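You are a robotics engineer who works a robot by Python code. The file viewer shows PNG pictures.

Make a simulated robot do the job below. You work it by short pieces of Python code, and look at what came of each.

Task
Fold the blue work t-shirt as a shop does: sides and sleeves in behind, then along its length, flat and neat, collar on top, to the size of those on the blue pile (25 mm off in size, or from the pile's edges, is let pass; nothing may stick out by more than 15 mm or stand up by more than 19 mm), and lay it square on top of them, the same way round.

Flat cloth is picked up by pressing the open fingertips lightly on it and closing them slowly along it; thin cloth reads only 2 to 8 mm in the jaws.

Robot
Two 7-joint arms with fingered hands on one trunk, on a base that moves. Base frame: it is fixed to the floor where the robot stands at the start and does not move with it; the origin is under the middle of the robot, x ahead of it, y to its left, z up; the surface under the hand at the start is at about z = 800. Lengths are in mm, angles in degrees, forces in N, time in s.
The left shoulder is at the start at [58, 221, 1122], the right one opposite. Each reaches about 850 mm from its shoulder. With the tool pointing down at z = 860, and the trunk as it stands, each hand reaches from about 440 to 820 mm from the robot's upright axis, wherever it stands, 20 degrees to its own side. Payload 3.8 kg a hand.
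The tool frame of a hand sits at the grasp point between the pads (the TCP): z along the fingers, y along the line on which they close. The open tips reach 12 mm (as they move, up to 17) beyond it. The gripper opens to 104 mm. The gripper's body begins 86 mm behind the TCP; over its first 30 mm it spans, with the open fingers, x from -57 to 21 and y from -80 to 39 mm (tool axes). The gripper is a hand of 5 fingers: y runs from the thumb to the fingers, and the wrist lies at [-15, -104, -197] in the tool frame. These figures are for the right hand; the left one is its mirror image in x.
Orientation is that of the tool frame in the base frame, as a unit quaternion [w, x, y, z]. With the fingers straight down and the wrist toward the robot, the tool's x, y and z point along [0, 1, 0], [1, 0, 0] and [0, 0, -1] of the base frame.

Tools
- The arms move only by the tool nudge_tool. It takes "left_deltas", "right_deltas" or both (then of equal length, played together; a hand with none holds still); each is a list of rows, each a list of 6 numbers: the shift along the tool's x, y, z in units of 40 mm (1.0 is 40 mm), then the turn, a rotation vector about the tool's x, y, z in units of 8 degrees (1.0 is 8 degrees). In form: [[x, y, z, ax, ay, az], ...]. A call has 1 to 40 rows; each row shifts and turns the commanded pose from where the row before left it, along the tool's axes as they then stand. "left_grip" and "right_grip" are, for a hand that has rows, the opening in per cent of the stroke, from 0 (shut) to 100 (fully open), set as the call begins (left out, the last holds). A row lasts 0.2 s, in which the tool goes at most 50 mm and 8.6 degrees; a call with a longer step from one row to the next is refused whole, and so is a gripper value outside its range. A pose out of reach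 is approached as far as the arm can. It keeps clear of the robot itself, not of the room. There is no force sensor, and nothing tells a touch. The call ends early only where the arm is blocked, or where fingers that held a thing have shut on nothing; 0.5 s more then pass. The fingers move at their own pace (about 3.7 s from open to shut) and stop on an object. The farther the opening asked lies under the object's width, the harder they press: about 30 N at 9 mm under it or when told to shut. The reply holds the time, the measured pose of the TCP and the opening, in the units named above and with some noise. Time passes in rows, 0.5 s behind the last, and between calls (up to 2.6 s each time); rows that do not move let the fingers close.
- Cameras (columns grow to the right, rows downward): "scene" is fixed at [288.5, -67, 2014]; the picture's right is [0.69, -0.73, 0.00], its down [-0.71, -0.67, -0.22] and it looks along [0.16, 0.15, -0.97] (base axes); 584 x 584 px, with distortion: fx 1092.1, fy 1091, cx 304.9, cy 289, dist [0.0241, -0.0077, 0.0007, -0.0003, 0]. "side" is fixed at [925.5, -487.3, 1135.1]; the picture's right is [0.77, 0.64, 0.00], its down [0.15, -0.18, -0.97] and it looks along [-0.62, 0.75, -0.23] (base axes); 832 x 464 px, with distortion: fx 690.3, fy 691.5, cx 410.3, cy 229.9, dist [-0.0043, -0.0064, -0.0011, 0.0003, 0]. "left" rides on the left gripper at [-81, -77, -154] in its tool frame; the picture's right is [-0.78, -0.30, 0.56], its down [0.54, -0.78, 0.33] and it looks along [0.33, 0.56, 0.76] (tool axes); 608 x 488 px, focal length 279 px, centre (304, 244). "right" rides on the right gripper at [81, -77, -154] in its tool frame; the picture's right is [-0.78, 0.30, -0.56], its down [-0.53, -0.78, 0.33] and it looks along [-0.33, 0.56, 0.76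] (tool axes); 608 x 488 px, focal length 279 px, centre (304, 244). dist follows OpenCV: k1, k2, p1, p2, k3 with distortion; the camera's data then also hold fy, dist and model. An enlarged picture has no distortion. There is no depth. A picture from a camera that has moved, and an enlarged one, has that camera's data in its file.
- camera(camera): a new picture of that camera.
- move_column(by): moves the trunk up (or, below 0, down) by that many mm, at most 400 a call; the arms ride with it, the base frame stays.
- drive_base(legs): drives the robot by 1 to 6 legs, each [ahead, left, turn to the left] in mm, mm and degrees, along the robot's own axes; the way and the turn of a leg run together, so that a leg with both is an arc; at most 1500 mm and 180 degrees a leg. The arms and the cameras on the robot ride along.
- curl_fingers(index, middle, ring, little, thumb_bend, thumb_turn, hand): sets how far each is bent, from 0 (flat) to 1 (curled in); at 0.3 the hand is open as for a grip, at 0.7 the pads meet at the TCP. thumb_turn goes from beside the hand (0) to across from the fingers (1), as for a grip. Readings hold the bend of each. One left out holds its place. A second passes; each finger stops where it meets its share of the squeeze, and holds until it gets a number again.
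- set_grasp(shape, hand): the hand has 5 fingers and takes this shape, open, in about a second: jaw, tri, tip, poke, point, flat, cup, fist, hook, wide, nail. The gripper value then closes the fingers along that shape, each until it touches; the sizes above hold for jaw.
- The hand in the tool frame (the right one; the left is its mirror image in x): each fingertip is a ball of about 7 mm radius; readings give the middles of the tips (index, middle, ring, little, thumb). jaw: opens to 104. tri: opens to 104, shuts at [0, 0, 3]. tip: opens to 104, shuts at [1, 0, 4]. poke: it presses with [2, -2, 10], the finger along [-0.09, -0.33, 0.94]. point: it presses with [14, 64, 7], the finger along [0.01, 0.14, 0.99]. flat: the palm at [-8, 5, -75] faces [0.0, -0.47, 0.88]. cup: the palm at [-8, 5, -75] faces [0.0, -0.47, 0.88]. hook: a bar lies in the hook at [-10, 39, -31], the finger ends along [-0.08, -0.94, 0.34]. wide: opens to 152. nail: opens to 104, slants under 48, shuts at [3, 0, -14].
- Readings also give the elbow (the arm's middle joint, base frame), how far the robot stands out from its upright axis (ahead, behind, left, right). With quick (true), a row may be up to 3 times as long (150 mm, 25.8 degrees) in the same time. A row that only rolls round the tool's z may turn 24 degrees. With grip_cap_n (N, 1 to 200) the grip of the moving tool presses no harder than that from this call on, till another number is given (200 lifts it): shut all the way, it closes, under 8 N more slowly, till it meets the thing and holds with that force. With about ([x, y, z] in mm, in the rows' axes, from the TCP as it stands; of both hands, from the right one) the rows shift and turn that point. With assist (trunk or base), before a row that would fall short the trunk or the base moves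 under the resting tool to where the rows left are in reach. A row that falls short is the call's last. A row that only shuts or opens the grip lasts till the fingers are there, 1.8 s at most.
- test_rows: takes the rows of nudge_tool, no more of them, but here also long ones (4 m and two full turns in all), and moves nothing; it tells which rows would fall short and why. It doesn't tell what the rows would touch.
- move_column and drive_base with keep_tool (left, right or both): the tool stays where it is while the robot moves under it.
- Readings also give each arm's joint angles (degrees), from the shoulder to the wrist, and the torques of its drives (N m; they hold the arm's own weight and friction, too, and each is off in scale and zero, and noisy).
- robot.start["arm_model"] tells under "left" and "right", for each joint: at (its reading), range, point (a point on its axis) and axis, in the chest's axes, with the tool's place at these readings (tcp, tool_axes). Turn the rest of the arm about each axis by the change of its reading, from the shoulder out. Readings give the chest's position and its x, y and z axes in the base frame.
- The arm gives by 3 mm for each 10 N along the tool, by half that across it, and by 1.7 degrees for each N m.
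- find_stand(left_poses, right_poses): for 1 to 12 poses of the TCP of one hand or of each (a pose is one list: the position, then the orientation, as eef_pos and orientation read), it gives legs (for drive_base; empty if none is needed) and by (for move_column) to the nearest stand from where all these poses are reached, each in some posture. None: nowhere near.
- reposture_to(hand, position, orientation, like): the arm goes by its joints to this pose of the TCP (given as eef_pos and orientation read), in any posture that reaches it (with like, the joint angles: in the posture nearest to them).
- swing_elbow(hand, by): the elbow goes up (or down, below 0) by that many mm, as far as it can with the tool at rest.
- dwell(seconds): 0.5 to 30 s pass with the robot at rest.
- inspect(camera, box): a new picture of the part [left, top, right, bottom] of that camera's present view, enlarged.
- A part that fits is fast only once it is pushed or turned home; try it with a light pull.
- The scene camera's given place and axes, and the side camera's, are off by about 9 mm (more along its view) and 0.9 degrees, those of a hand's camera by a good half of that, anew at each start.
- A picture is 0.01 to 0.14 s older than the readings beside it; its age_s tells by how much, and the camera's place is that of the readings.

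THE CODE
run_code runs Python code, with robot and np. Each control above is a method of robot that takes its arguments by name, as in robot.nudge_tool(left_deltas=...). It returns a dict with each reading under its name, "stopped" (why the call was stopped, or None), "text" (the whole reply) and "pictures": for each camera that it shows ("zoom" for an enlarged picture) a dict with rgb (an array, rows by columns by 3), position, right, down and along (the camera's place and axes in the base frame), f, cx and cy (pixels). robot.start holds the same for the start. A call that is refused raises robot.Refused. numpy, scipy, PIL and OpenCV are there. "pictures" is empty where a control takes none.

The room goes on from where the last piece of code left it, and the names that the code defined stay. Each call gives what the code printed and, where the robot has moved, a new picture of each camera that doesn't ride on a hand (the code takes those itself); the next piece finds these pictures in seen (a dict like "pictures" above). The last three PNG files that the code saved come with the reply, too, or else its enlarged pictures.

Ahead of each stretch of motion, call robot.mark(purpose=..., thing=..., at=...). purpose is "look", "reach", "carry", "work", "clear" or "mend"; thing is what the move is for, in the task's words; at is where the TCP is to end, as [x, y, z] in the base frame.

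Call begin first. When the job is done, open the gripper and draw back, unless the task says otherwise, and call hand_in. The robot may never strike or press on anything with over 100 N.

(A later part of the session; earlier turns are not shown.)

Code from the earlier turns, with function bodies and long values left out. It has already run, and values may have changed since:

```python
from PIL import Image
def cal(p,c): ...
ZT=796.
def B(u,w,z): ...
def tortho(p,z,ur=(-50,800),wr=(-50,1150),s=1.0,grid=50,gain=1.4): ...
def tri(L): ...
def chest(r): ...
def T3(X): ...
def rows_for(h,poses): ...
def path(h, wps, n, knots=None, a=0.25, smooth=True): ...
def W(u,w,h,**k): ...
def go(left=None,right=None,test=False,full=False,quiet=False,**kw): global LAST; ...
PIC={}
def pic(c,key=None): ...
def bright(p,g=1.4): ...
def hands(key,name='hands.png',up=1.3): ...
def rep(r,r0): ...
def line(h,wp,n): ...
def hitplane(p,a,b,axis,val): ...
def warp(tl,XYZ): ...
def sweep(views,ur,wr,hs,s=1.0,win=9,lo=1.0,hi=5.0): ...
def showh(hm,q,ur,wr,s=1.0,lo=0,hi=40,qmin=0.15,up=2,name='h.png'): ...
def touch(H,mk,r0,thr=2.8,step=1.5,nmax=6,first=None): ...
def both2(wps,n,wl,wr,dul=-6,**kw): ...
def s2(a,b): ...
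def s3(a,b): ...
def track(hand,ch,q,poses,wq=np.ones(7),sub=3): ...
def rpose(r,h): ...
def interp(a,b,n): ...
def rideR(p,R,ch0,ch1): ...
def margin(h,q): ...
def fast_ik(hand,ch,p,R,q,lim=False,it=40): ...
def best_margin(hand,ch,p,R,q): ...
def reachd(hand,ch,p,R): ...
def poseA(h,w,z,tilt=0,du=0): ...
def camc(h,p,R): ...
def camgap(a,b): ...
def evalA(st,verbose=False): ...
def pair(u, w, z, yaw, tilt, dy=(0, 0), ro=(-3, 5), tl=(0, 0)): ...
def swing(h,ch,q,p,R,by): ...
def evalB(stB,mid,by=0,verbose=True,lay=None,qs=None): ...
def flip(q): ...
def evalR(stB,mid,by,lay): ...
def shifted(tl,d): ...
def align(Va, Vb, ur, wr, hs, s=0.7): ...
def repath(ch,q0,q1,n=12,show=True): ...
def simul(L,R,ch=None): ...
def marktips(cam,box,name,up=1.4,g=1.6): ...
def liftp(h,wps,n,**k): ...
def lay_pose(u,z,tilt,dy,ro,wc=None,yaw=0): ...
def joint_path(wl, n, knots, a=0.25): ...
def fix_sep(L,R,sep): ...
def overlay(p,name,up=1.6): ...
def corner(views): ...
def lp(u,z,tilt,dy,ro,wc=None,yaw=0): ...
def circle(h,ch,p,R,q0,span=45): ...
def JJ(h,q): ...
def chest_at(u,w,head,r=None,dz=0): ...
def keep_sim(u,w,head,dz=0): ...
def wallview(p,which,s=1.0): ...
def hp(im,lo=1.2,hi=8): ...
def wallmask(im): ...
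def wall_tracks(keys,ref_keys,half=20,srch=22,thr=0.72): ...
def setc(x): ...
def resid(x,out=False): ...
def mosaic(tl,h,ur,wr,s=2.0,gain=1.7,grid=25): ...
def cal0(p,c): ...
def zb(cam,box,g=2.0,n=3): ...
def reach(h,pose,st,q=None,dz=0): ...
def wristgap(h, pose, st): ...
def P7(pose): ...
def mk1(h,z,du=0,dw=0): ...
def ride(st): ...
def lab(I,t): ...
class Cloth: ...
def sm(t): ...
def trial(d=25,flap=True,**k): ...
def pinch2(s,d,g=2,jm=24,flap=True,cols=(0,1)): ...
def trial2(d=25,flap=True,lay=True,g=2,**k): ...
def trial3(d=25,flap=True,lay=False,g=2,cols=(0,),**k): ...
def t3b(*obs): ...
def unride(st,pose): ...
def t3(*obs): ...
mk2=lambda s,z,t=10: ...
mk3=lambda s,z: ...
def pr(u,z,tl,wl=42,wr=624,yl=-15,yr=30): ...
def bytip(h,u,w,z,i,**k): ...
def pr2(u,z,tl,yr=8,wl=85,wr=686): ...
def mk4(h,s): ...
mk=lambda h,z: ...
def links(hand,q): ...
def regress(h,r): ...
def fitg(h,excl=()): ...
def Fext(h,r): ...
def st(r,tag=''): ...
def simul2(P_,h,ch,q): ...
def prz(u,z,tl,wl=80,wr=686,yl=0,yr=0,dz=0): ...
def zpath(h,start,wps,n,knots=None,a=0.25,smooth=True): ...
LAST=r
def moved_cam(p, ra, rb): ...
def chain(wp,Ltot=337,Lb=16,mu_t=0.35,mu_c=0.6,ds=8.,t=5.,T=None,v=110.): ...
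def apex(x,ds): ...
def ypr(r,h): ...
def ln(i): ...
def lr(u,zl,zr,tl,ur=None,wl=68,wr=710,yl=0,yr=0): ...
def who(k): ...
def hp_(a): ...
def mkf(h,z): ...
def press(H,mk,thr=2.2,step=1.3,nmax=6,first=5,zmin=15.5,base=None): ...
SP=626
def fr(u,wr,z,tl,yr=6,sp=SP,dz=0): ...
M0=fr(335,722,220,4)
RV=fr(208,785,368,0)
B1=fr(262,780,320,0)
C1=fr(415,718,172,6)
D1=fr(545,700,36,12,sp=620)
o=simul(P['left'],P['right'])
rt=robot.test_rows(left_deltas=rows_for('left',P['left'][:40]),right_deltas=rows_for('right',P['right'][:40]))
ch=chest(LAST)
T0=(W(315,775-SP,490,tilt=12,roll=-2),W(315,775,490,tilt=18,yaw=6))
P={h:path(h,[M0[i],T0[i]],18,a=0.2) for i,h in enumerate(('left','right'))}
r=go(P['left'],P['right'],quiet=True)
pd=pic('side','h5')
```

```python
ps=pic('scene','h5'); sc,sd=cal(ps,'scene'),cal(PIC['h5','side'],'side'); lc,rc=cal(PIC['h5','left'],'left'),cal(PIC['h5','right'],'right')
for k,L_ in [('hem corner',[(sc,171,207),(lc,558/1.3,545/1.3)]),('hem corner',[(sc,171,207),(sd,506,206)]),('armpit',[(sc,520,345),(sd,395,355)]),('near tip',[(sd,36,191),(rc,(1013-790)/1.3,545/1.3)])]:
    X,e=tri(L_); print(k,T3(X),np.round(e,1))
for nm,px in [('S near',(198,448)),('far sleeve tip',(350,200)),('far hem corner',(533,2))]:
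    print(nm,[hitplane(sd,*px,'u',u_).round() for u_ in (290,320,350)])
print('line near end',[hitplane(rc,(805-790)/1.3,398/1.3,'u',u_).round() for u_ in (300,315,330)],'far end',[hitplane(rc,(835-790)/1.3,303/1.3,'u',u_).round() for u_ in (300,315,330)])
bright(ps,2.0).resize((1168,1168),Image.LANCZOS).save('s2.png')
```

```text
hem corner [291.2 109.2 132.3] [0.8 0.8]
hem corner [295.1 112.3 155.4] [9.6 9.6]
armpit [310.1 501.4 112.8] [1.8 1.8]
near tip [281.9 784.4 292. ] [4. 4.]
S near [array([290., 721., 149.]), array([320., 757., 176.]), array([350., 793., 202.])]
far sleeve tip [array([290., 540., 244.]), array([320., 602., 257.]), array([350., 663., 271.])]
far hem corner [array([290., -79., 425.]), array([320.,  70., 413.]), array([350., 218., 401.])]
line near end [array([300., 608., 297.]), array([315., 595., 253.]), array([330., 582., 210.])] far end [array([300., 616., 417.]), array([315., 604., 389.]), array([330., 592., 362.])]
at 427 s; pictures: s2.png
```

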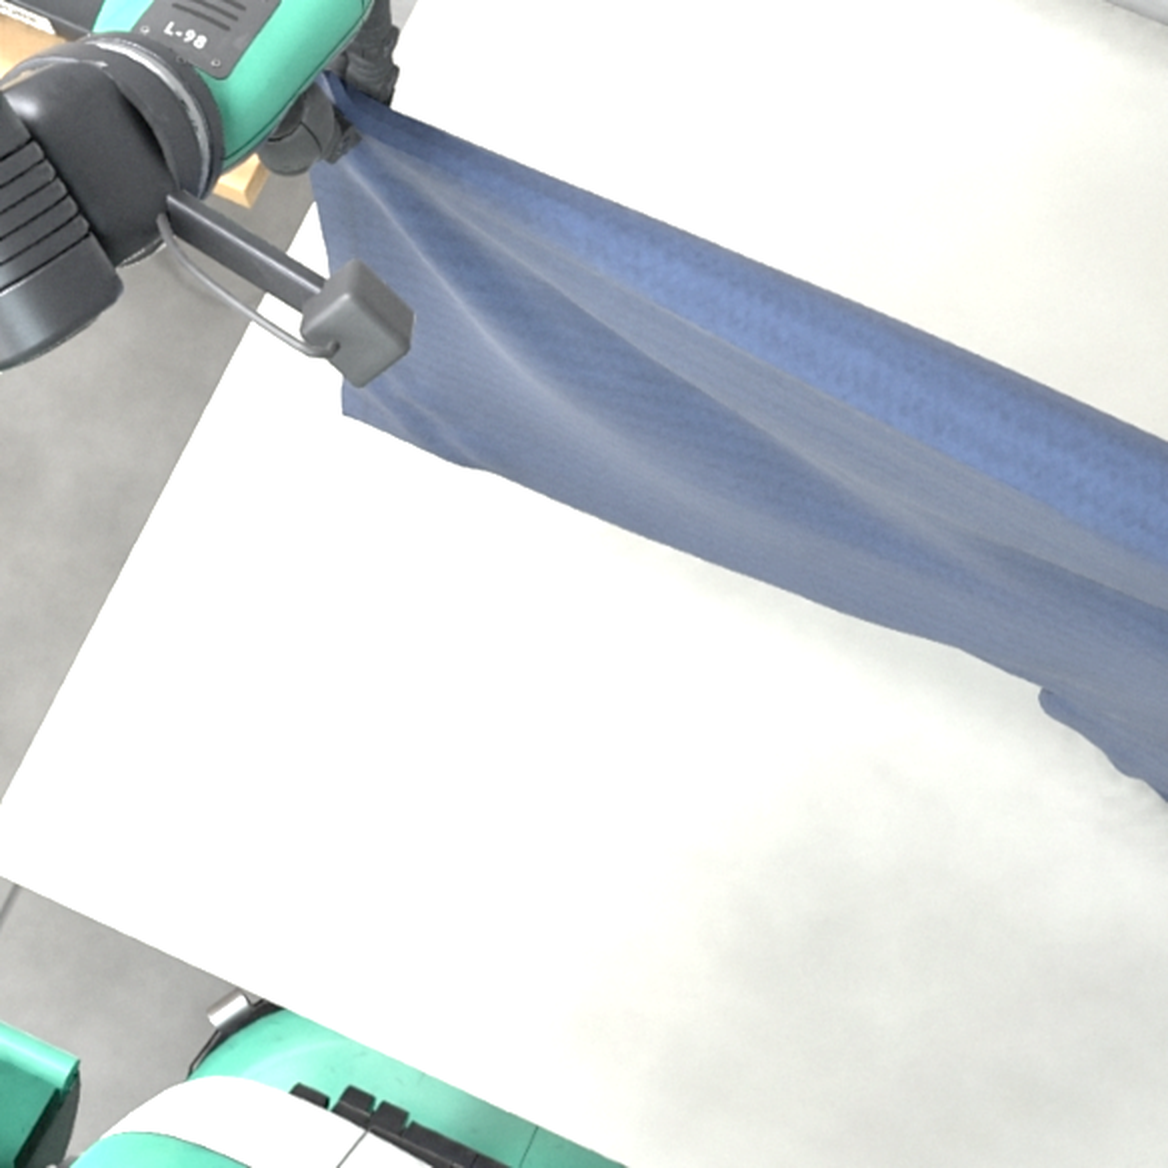

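```python
SP=640
T1=(W(495,775-SP,490,tilt=28,roll=-2),W(495,775,515,tilt=32,yaw=2))
Mz=(W(365,738-SP,362,tilt=12,roll=-2),W(365,738,388,tilt=18,yaw=4))
RV=(W(255,712-SP,246,tilt=0,roll=-2),W(255,712,272,tilt=8,yaw=5))
Ez=(W(478,708-SP+4,33,tilt=10,roll=-2),W(503,708,33,tilt=10,yaw=6))
P={}
for i,h in enumerate(('left','right')):
    P[h]=path(h,[T1[i]],9,a=0.3)+zpath(h,T1[i],[Mz[i],RV[i]],18,knots=[0,0.53,1],a=0.15)
print([round(float(np.linalg.norm(a[0]-b[0]))) for a,b in zip(P['left'],P['right'])])
o=simul(P['left'],P['right']); ch=chest(LAST)
print([(round(x[1]),x[0].round().astype(int).tolist(),x[2].round().astype(int).tolist()) for x in o['right'][::3]])
qi=o['right'][-1][0]; c_,e=circle('right',ch,*RV[1],qi,span=70)
for q,el in c_[::6]: print('   ',q.round().astype(int),(T3(el) if el[2]>700 else el).round())
for by in (0,-80,-140):
    q=swing('right',ch,qi,*RV[1],by) if by else qi; print(by,q.round()); simul2(zpath('right',RV[1],[Ez[1]],16),'right',ch,q)
simul2(zpath('left',RV[0],[Ez[0]],16),'left',ch,o['left'][-1][0]);
```

```text
[627, 628, 630, 632, 634, 636, 638, 640, 640, 640, 640, 641, 641, 641, 641, 641, 641, 641, 641, 641, 641, 641, 641, 641, 641, 641, 641]
left max err 0.2 min margin 10 end q [ 86.  83. -54. 131.  78. -81.  47.] elbow [ -74. -165.  334.] max elbow w -30
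right max err 0.3 min margin 14 end q [ 14.  68.  30. 126.  73. -89.  19.] elbow [-101.  840.  236.] max elbow w 856
[(0, [8, 112, 35, 86, 110, -67, 4], [-107, 828, 457]), (0, [-4, 120, 38, 76, 114, -55, 2], [-73, 807, 484]), (0, [-19, 129, 43, 62, 120, -44, -2], [-20, 778, 497]), (0, [-23, 132, 44, 58, 122, -42, -3], [-4, 768, 497]), (0, [-13, 125, 37, 75, 114, -43, 5], [-44, 794, 489]), (0, [-3, 117, 30, 89, 106, -47, 12], [-78, 817, 470]), (0, [7, 109, 24, 101, 99, -54, 18], [-104, 837, 435]), (0, [20, 93, 17, 113, 87, -67, 21], [-112, 856, 362]), (0, [18, 72, 27, 123, 75, -86, 20], [-97, 846, 258])]
    [  38   40   23  126   52 -114    6] [ -8. 760. 152.]
    [  29   53   24  126   63 -103   14] [-54. 806. 185.]
    [ 17  66  29 126  72 -91  19] [-95. 837. 229.]
    [  1  74  40 126  77 -83  21] [-121.  851.  266.]
    [-17  78  55 126  80 -77  22] [-136.  855.  290.]
    [-34  80  71 126  82 -74  23] [-144.  857.  306.]
    [-52  80  87 126  84 -71  23] [-151.  857.  320.]
0 [ 14.  68.  30. 126.  73. -89.  19.]
right max err 0.1 min margin 18 end q [ 52.  40. -27.  69.  49. -52.  -1.] elbow end [ 40. 744. 178.] elbow w range 744 844
-80 [  37.   41.   23.  126.   53. -113.    7.]
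right max err 0.2 min margin 3 end q [ 47.  25.  -3.  69.  33. -61. -14.] elbow end [ 50. 688. 139.] elbow w range 688 764
-140 [  37.   41.   23.  126.   53. -113.    7.]
right max err 0.2 min margin 3 end q [ 47.  25.  -3.  69.  33. -61. -14.] elbow end [ 50. 688. 139.] elbow w range 688 764
left max err 0.1 min margin 14 end q [ 71.  52. -70.  86.  44. -46.  44.] elbow end [ 46. -92. 243.] elbow w range -165 -92
at 427 s; pictures: none, as the robot has not moved
```

```python
RV0=(W(272,715-SP,264,tilt=1,roll=-2),W(272,715,290,tilt=9,yaw=5))
P={}
for i,h in enumerate(('left','right')):
    P[h]=path(h,[T1[i]],10,a=0.3)+zpath(h,T1[i],[Mz[i],RV0[i]],18,knots=[0,0.57,1],a=0.2)
rt=robot.test_rows(left_deltas=rows_for('left',P['left']),right_deltas=rows_for('right',P['right'])); print(rt['text'][:60])
if 'every row is in reach' in rt['text']:
    r=go(P['left'],P['right'],quiet=True); st(r); print(r['left_fingertips'],r['right_fingertips'],r['right_joint angles'])
    hands('h6'); pd=pic('side','h6'); bright(pd,2.2).resize((1248,696),Image.LANCZOS).save('s1.png')
    ps=pic('scene','h6'); tortho(ps,ZT+8,ur=(150,700),wr=(-50,750),s=1.5,gain=2.0).save('o1.png')
```

```text
every row is in reach
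left fingertips at the last pose, as n
 t 433.3 stop None | l [274.   75.  262.4] err [ 2.  0. -2.] F [-0.7  1.8  1.1] w 0.0 | r [272.2 714.4 289.1] err [ 0. -1. -1.] F [-0.5 -1.6  0.3] w 0.0
[[-6.1, 3.8, 5.0], [8.4, 3.7, 3.6], [27.9, -0.7, -0.1], [42.6, 0.3, -11.7], [0.1, -11.7, 2.8]] [[6.9, 4.0, 5.3], [-10.2, 2.8, 3.5], [-27.0, -0.7, 0.0], [-42.6, 38.1, -11.0], [-0.2, -10.3, 1.7]] [18.8, 73.2, 25.4, 122.2, 75.2, -85.4, 20.2]
at 434 s; pictures: scene, side, hands.png, s1.png, o1.png
```

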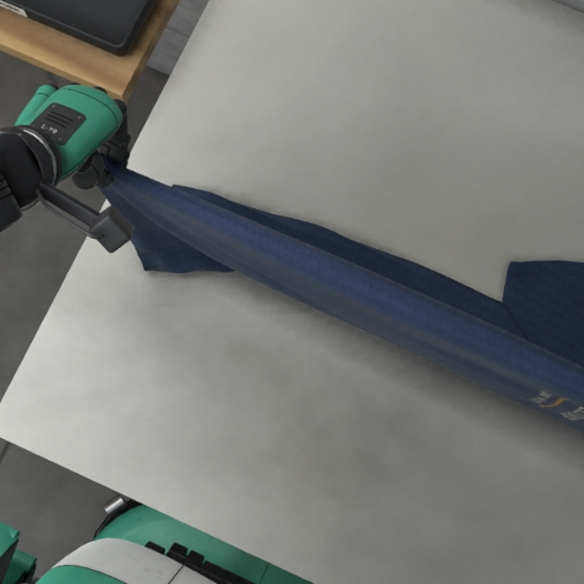

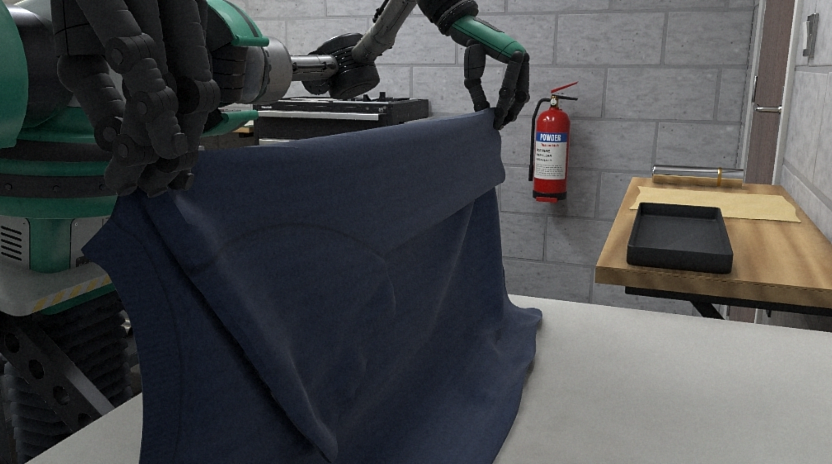

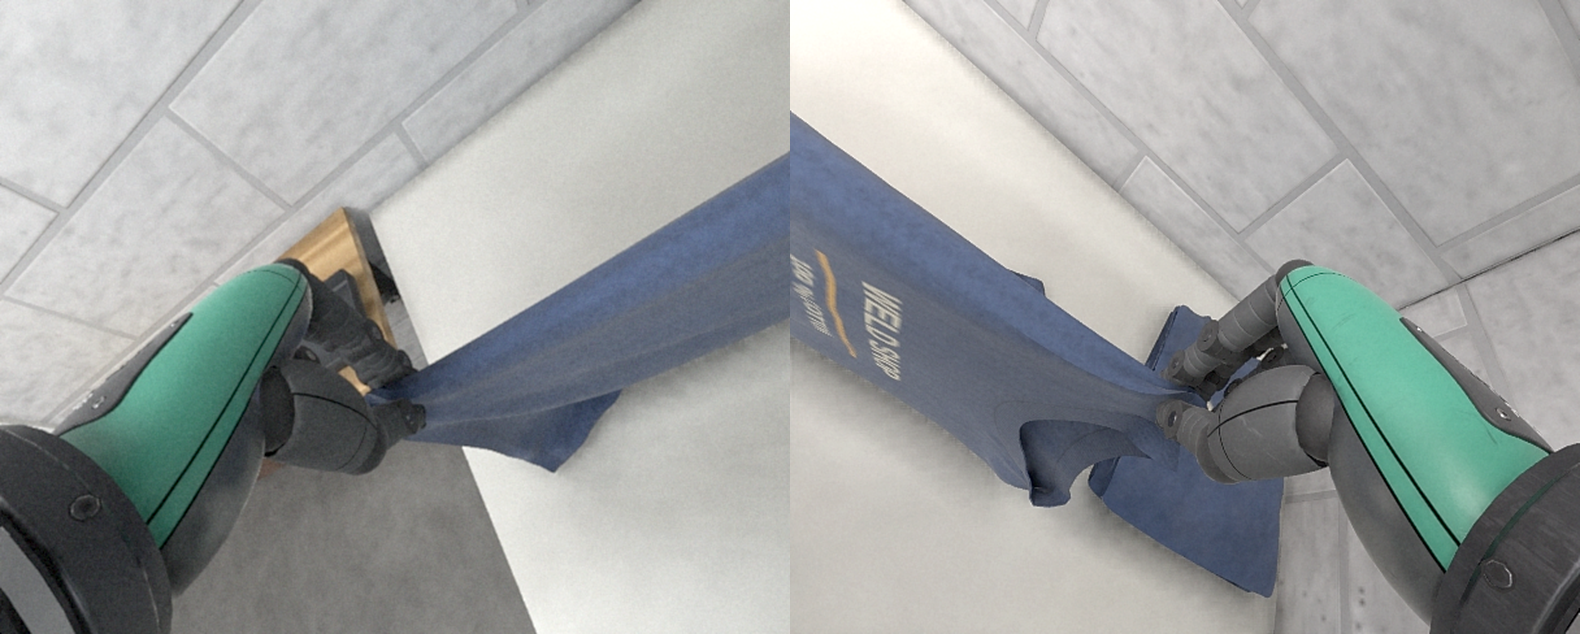

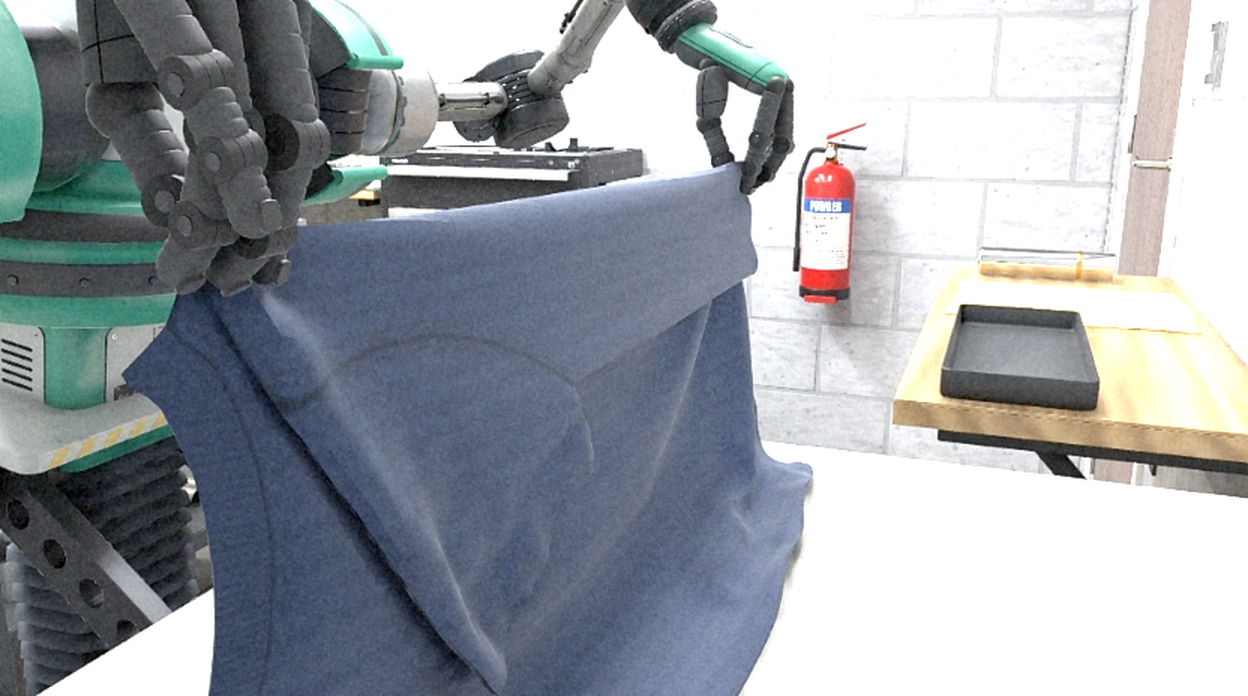

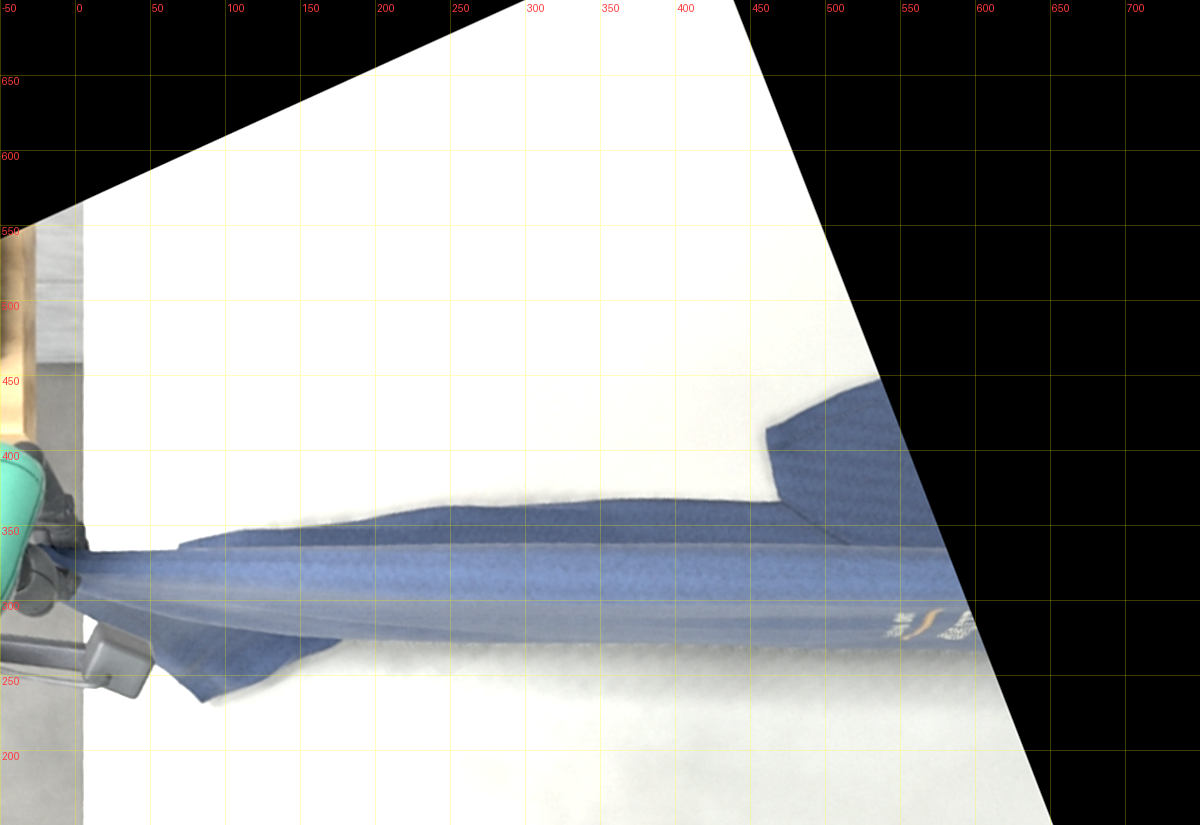

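```python
z,I=zb('left',[330,260,500,400],2.4,n=4); I.resize((1216,976),Image.LANCZOS).save('z1.png'); PIC['h6z','left']=z
z,I=zb('scene',[90,160,270,300],2.6,n=4); I.resize((1100,1100),Image.LANCZOS).save('z2.png'); PIC['h6z','scene']=z
z,I=zb('side',[420,240,580,400],2.8,n=4); I.resize((1400,780),Image.LANCZOS).save('z3.png'); PIC['h6z','side']=z
print([PIC['h6z',c]['rgb'].shape for c in ('left','scene','side')])
```

```text
[(488, 608, 3), (584, 584, 3), (461, 832, 3)]
at 434 s; pictures: z1.png, z2.png, z3.png
```

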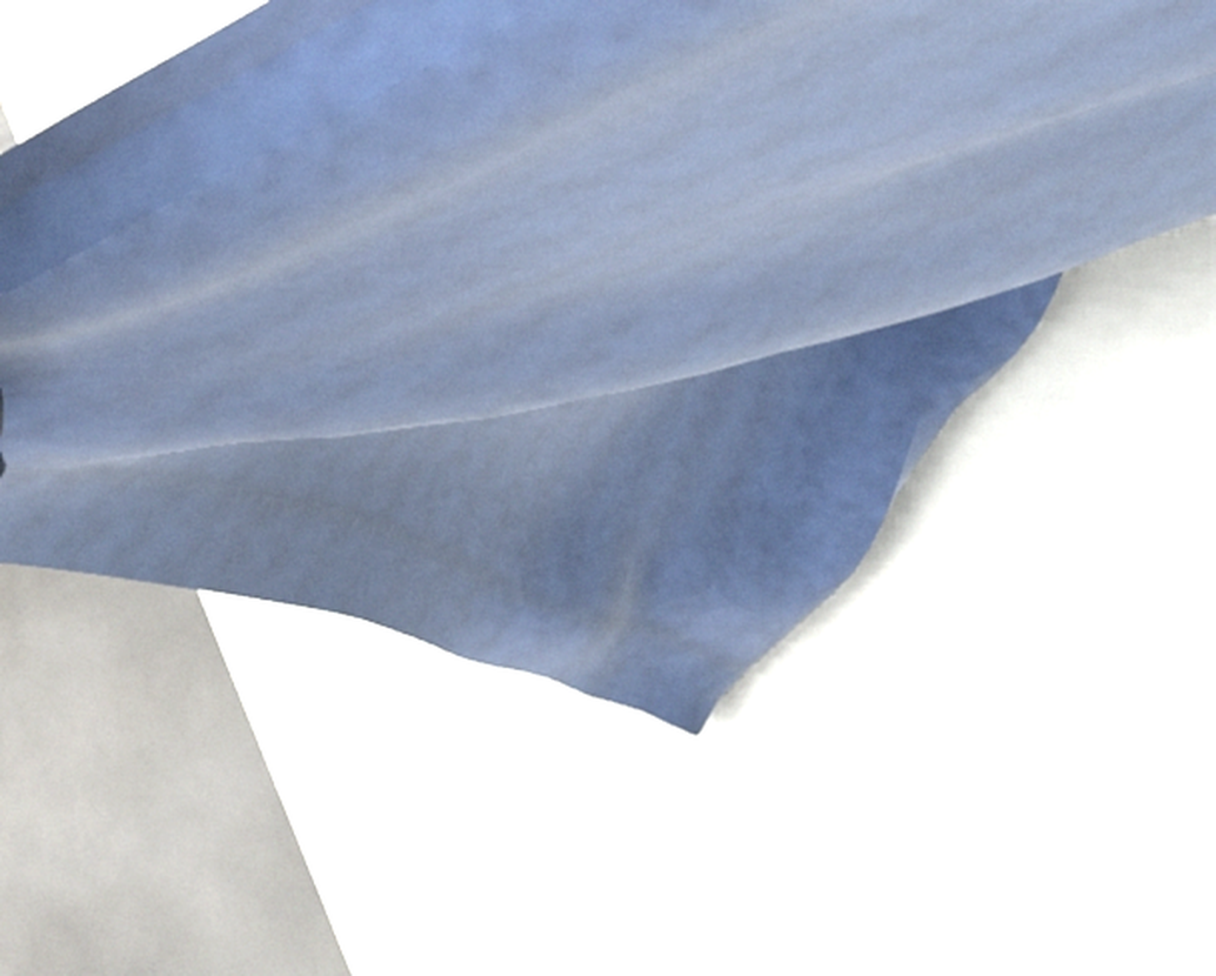

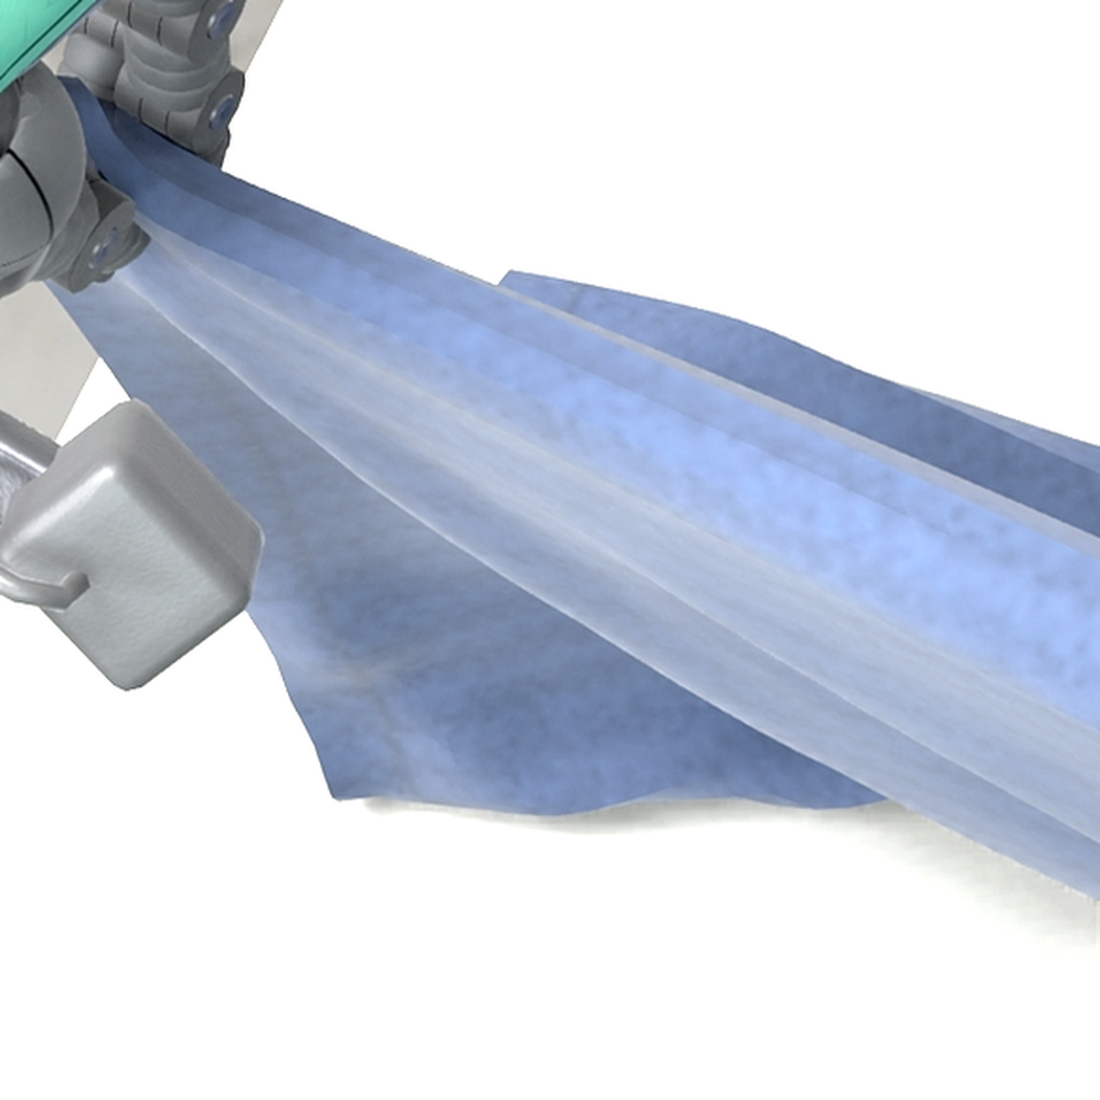

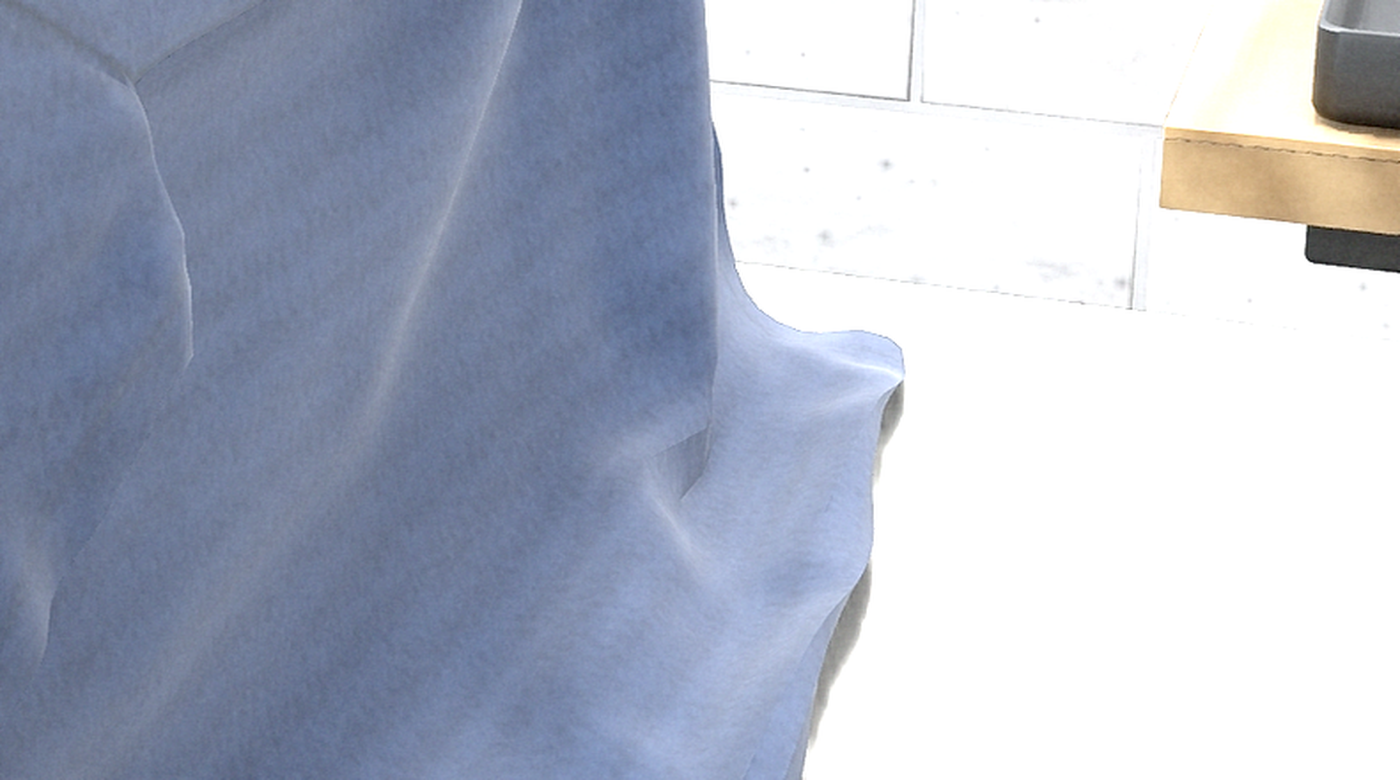

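```python
SP=649
def zr(u,wr,zl,tl,tr=None,yr=4,sp=None): return W(u,wr-(sp or SP),zl,tilt=tl,roll=-2),W(u,wr,zl+26,tilt=tl+4 if tr is None else tr,yaw=yr)
Q0=zr(560,752,488,36,yr=0); Q1=zr(418,738,362,18); Q2=zr(318,724,322,6); Q3=zr(262,717,264,-1,tr=7)
P={}
for i,h in enumerate(('left','right')):
    P[h]=path(h,[zr(400,728,400,16)[i],Q0[i]],15,a=0.25)+zpath(h,Q0[i],[Q1[i],Q2[i],Q3[i]],21,knots=[0,0.5,0.76,1],a=0.15)
print([round(float(np.linalg.norm(a[0]-b[0]))) for a,b in zip(P['left'],P['right'])])
o=simul(P['left'],P['right'])
print([(round(x[1]),x[0].round().astype(int).tolist(),x[2].round().astype(int).tolist()) for x in o['right'][::4]])
rt=robot.test_rows(left_deltas=rows_for('left',P['left']),right_deltas=rows_for('right',P['right'])); print(rt['text'][:60])
if 'every row is in reach' in rt['text'] and max(x[1] for x in o['right'])<3:
    robot.mark(purpose='mend',thing='blue work t-shirt',at=[float(x) for x in Q3[1][0]])
    r=go(P['left'],P['right'],quiet=True); st(r); print(r['left_fingertips'],r['right_fingertips'],r['right_joint angles'])
    hands('h7'); pd=pic('side','h7'); bright(pd,2.2).resize((1248,696),Image.LANCZOS).save('s1.png')
    ps=pic('scene','h7'); tortho(ps,ZT+8,ur=(150,700),wr=(-50,750),s=1.5,gain=2.0).save('o1.png')
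```

```text
[641, 642, 644, 645, 647, 648, 649, 650, 650, 651, 651, 650, 650, 650, 650, 650, 650, 650, 650, 650, 650, 650, 650, 650, 650, 650, 650, 650, 650, 650, 650, 650, 650, 650, 650, 650]
left max err 0.2 min margin 17 end q [ 86.  80. -50. 127.  79. -86.  45.] elbow [ -59. -161.  332.] max elbow w -18
right max err 0.2 min margin 10 end q [-11.  82.  51. 122.  82. -79.  23.] elbow [-123.  857.  305.] max elbow w 857
[(0, [20, 75, 24, 121, 76, -84, 20], [-96, 850, 272]), (0, [12, 110, 19, 104, 100, -55, 20], [-111, 835, 442]), (0, [-8, 125, 32, 82, 112, -42, 12], [-56, 794, 495]), (0, [-28, 137, 43, 56, 120, -31, 2], [22, 749, 496]), (0, [-38, 134, 60, 53, 106, -34, 5], [38, 757, 470]), (0, [-30, 123, 54, 73, 99, -39, 13], [-9, 798, 456]), (0, [-22, 112, 51, 89, 94, -49, 17], [-51, 828, 430]), (0, [-13, 100, 50, 104, 90, -65, 20], [-87, 848, 392]), (0, [-10, 88, 51, 117, 85, -77, 23], [-112, 857, 335])]
every row is in reach
left fingertips at the last pose, as n
 t 442.0 stop None | l [263.9  68.2 263.1] err [ 2.  0. -1.] F [-0.2  3.3  1.1] w 0.0 | r [262.2 715.8 288.9] err [ 0. -1. -1.] F [-0.1 -2.7 -0.2] w 0.0
[[-6.1, 3.8, 5.0], [8.4, 3.7, 3.6], [27.9, -0.7, -0.1], [42.6, 0.3, -11.7], [0.1, -11.7, 2.8]] [[6.9, 4.0, 5.3], [-10.2, 2.8, 3.5], [-27.0, -0.7, 0.0], [-42.6, 38.1, -11.0], [-0.2, -10.3, 1.7]] [53.5, 108.2, -24.9, 122.7, 95.9, -58.3, 23.3]
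at 443 s; pictures: scene, side, hands.png, s1.png, o1.png
```

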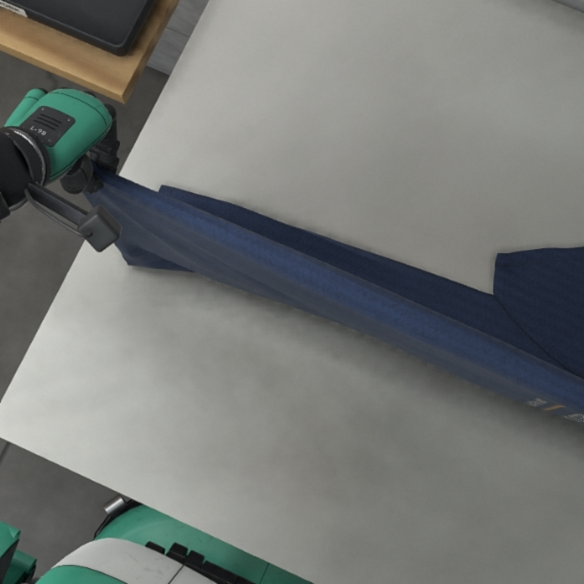

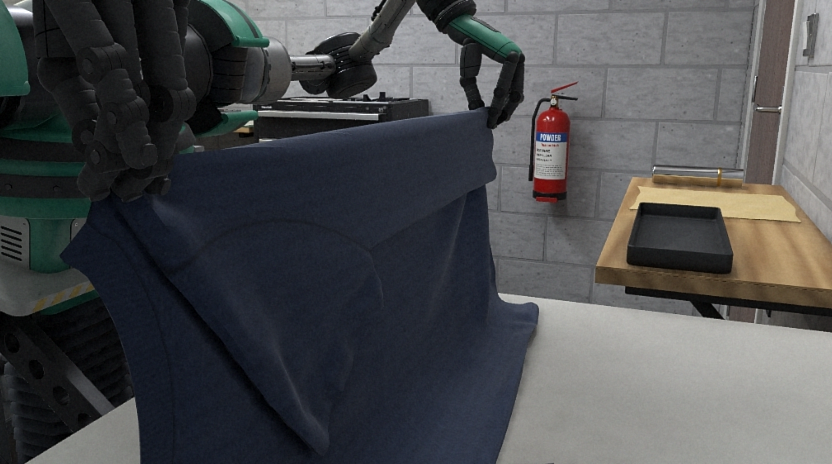

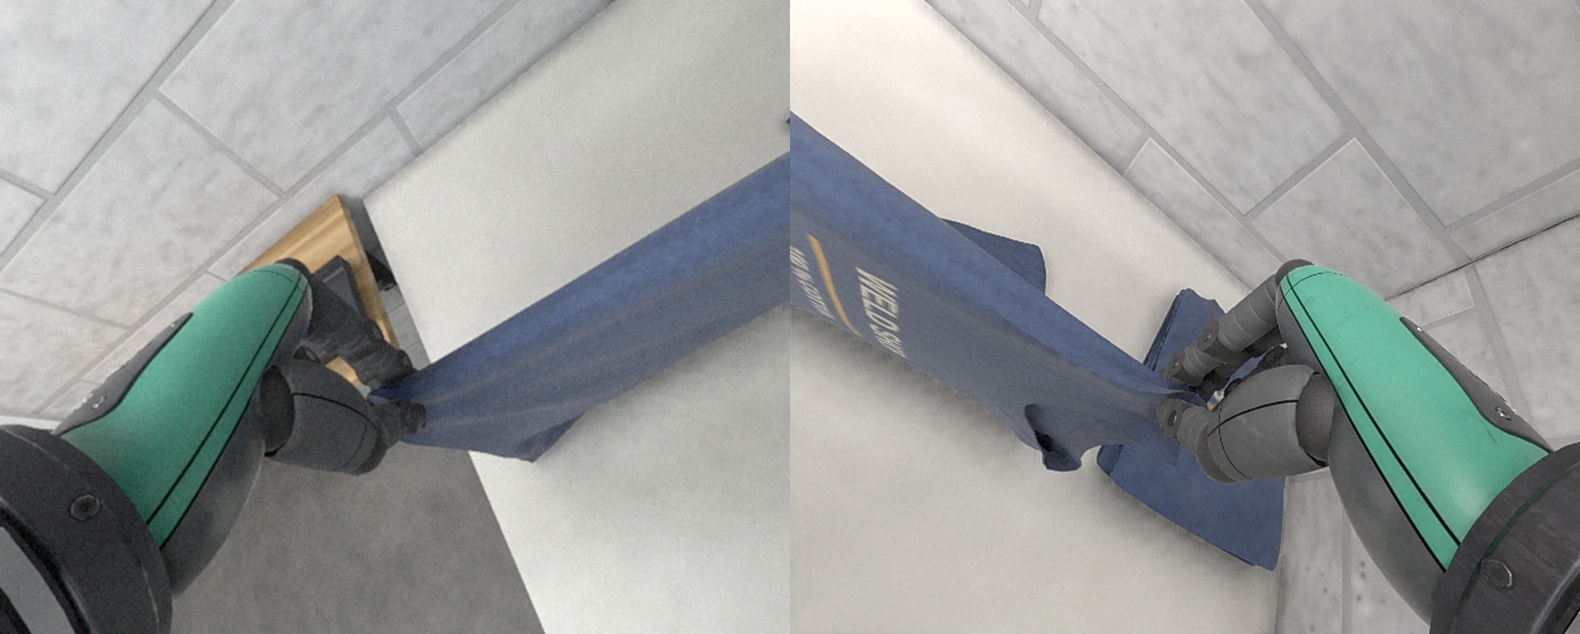

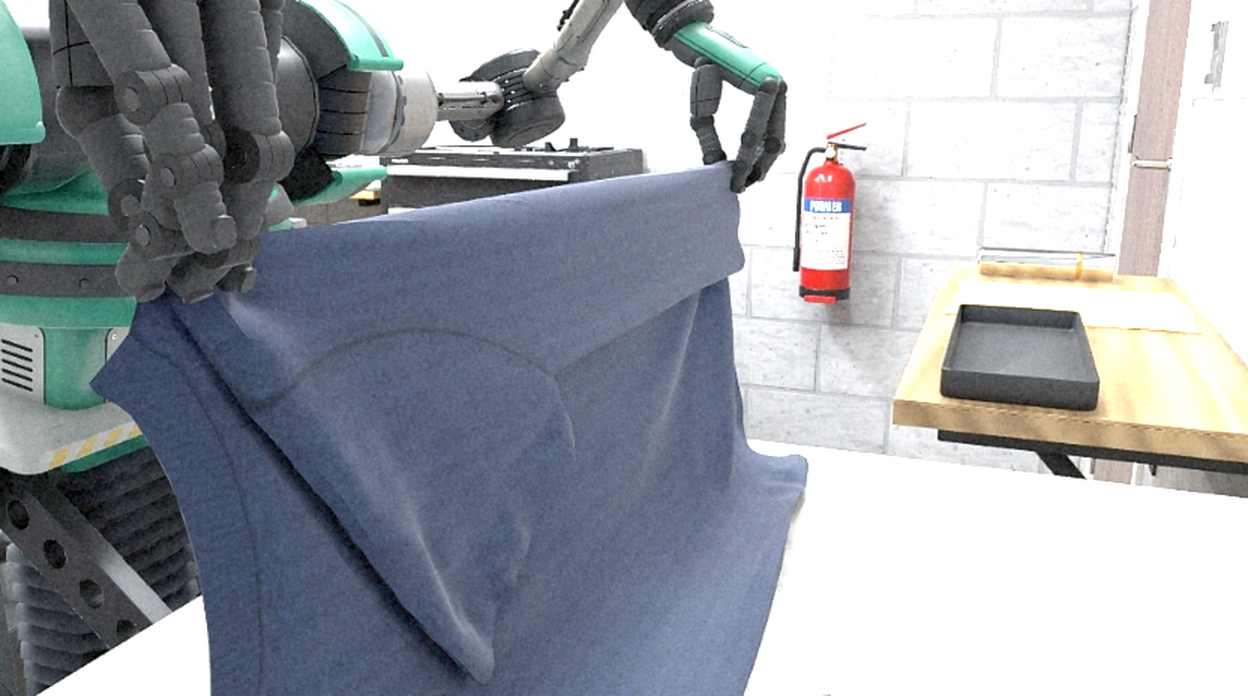

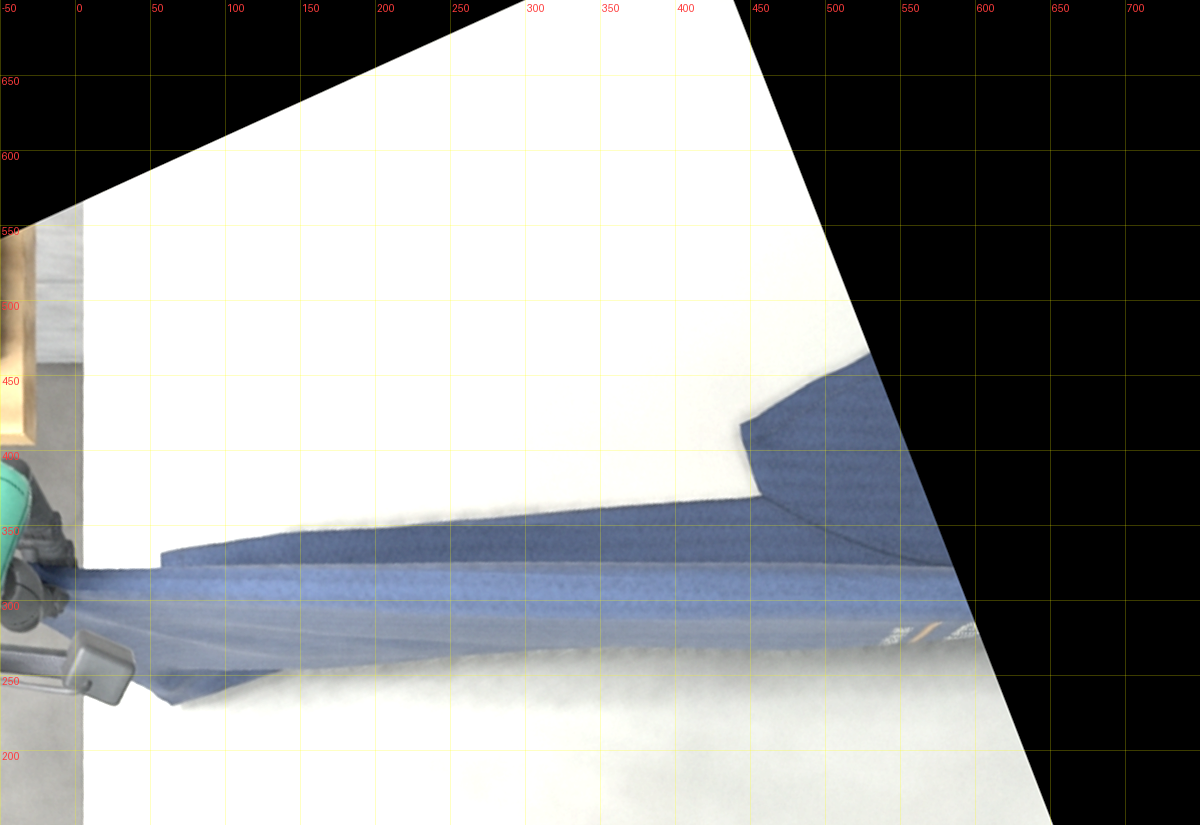

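```python
RV=(W(252,67,260,tilt=-2,roll=-2),W(246,715,273,tilt=5,yaw=4))
Mz=(W(362,71,150,tilt=4,roll=-2),W(378,712,154,tilt=7,yaw=5))
Ez=(W(476,77,35,tilt=10,roll=-2),W(505,708,34,tilt=10,yaw=6))
P={}
for i,h in enumerate(('left','right')):
    P[h]=path(h,[RV[i]],3,a=0.4)+zpath(h,RV[i],[Mz[i],Ez[i]],20,knots=[0,0.5,1],a=0.15)
print([round(float(np.linalg.norm(a[0]-b[0]))) for a,b in zip(P['left'],P['right'])])
o=simul(P['left'],P['right'])
print([(round(x[1]),x[0].round().astype(int).tolist(),x[2].round().astype(int).tolist()) for x in o['right'][::4]])
rt=robot.test_rows(left_deltas=rows_for('left',P['left']),right_deltas=rows_for('right',P['right'])); print(rt['text'][:60])
if 'every row is in reach' in rt['text'] and max(x[1] for x in o['right'])<3:
    robot.mark(purpose='work',thing='blue work t-shirt',at=[float(x) for x in Ez[1][0]])
    r=go(P['left'],P['right'],quiet=True); st(r); print(r['left_fingertips'],r['right_fingertips'],r['right_joint angles'])
    hands('h8'); pd=pic('side','h8')
    ps=pic('scene','h8'); tortho(ps,ZT+15,ur=(150,650),wr=(-50,750),s=1.5,gain=2.0).save('o1.png')
    tortho(cal(PIC['h8','right'],'right'),ZT+20,ur=(200,600),wr=(450,850),s=2.4,gain=1.8,grid=25).save('o2.png')
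```

```text
[649, 648, 648, 648, 648, 647, 646, 645, 645, 644, 643, 642, 641, 640, 639, 638, 637, 636, 635, 634, 633, 632, 632]
left max err 0.2 min margin 16 end q [ 69.  52. -67.  87.  43. -48.  44.] elbow [ 45. -91. 237.] max elbow w -91
right max err 0.1 min margin 19 end q [ 56.  45. -37.  69.  54. -48.   3.] elbow [ 42. 759. 198.] max elbow w 856
[(0, [54, 109, -26, 123, 97, -58, 23], [-173, 844, 408]), (0, [52, 108, -28, 124, 94, -56, 24], [-169, 846, 406]), (0, [44, 91, -24, 116, 78, -59, 25], [-106, 856, 337]), (0, [46, 73, -28, 106, 65, -62, 20], [-53, 839, 265]), (0, [50, 60, -33, 92, 57, -57, 14], [-11, 809, 225]), (0, [55, 48, -37, 74, 54, -50, 5], [31, 770, 201])]
every row is in reach
left fingertips at the last pose, as n
 t 447.8 stop None | l [477.6  76.2  32.9] err [ 2. -1. -2.] F [ 0.3  0.8 -0.7] w 0.0 | r [504.1 707.2  32.8] err [-1. -1. -1.] F [ 0.5 -1.1 -1.1] w 0.0
[[-6.1, 3.8, 5.0], [9.4, 3.5, 4.0], [27.9, -0.7, -0.1], [42.6, 0.3, -11.7], [-0.7, -11.1, 3.8]] [[6.9, 4.0, 5.3], [-10.2, 2.8, 3.5], [-27.0, -0.7, 0.0], [-42.6, 38.1, -11.0], [-0.2, -10.3, 1.7]] [56.2, 45.3, -38.0, 68.8, 54.0, -47.8, 3.4]
at 448 s; pictures: scene, side, hands.png, o1.png, o2.png
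```

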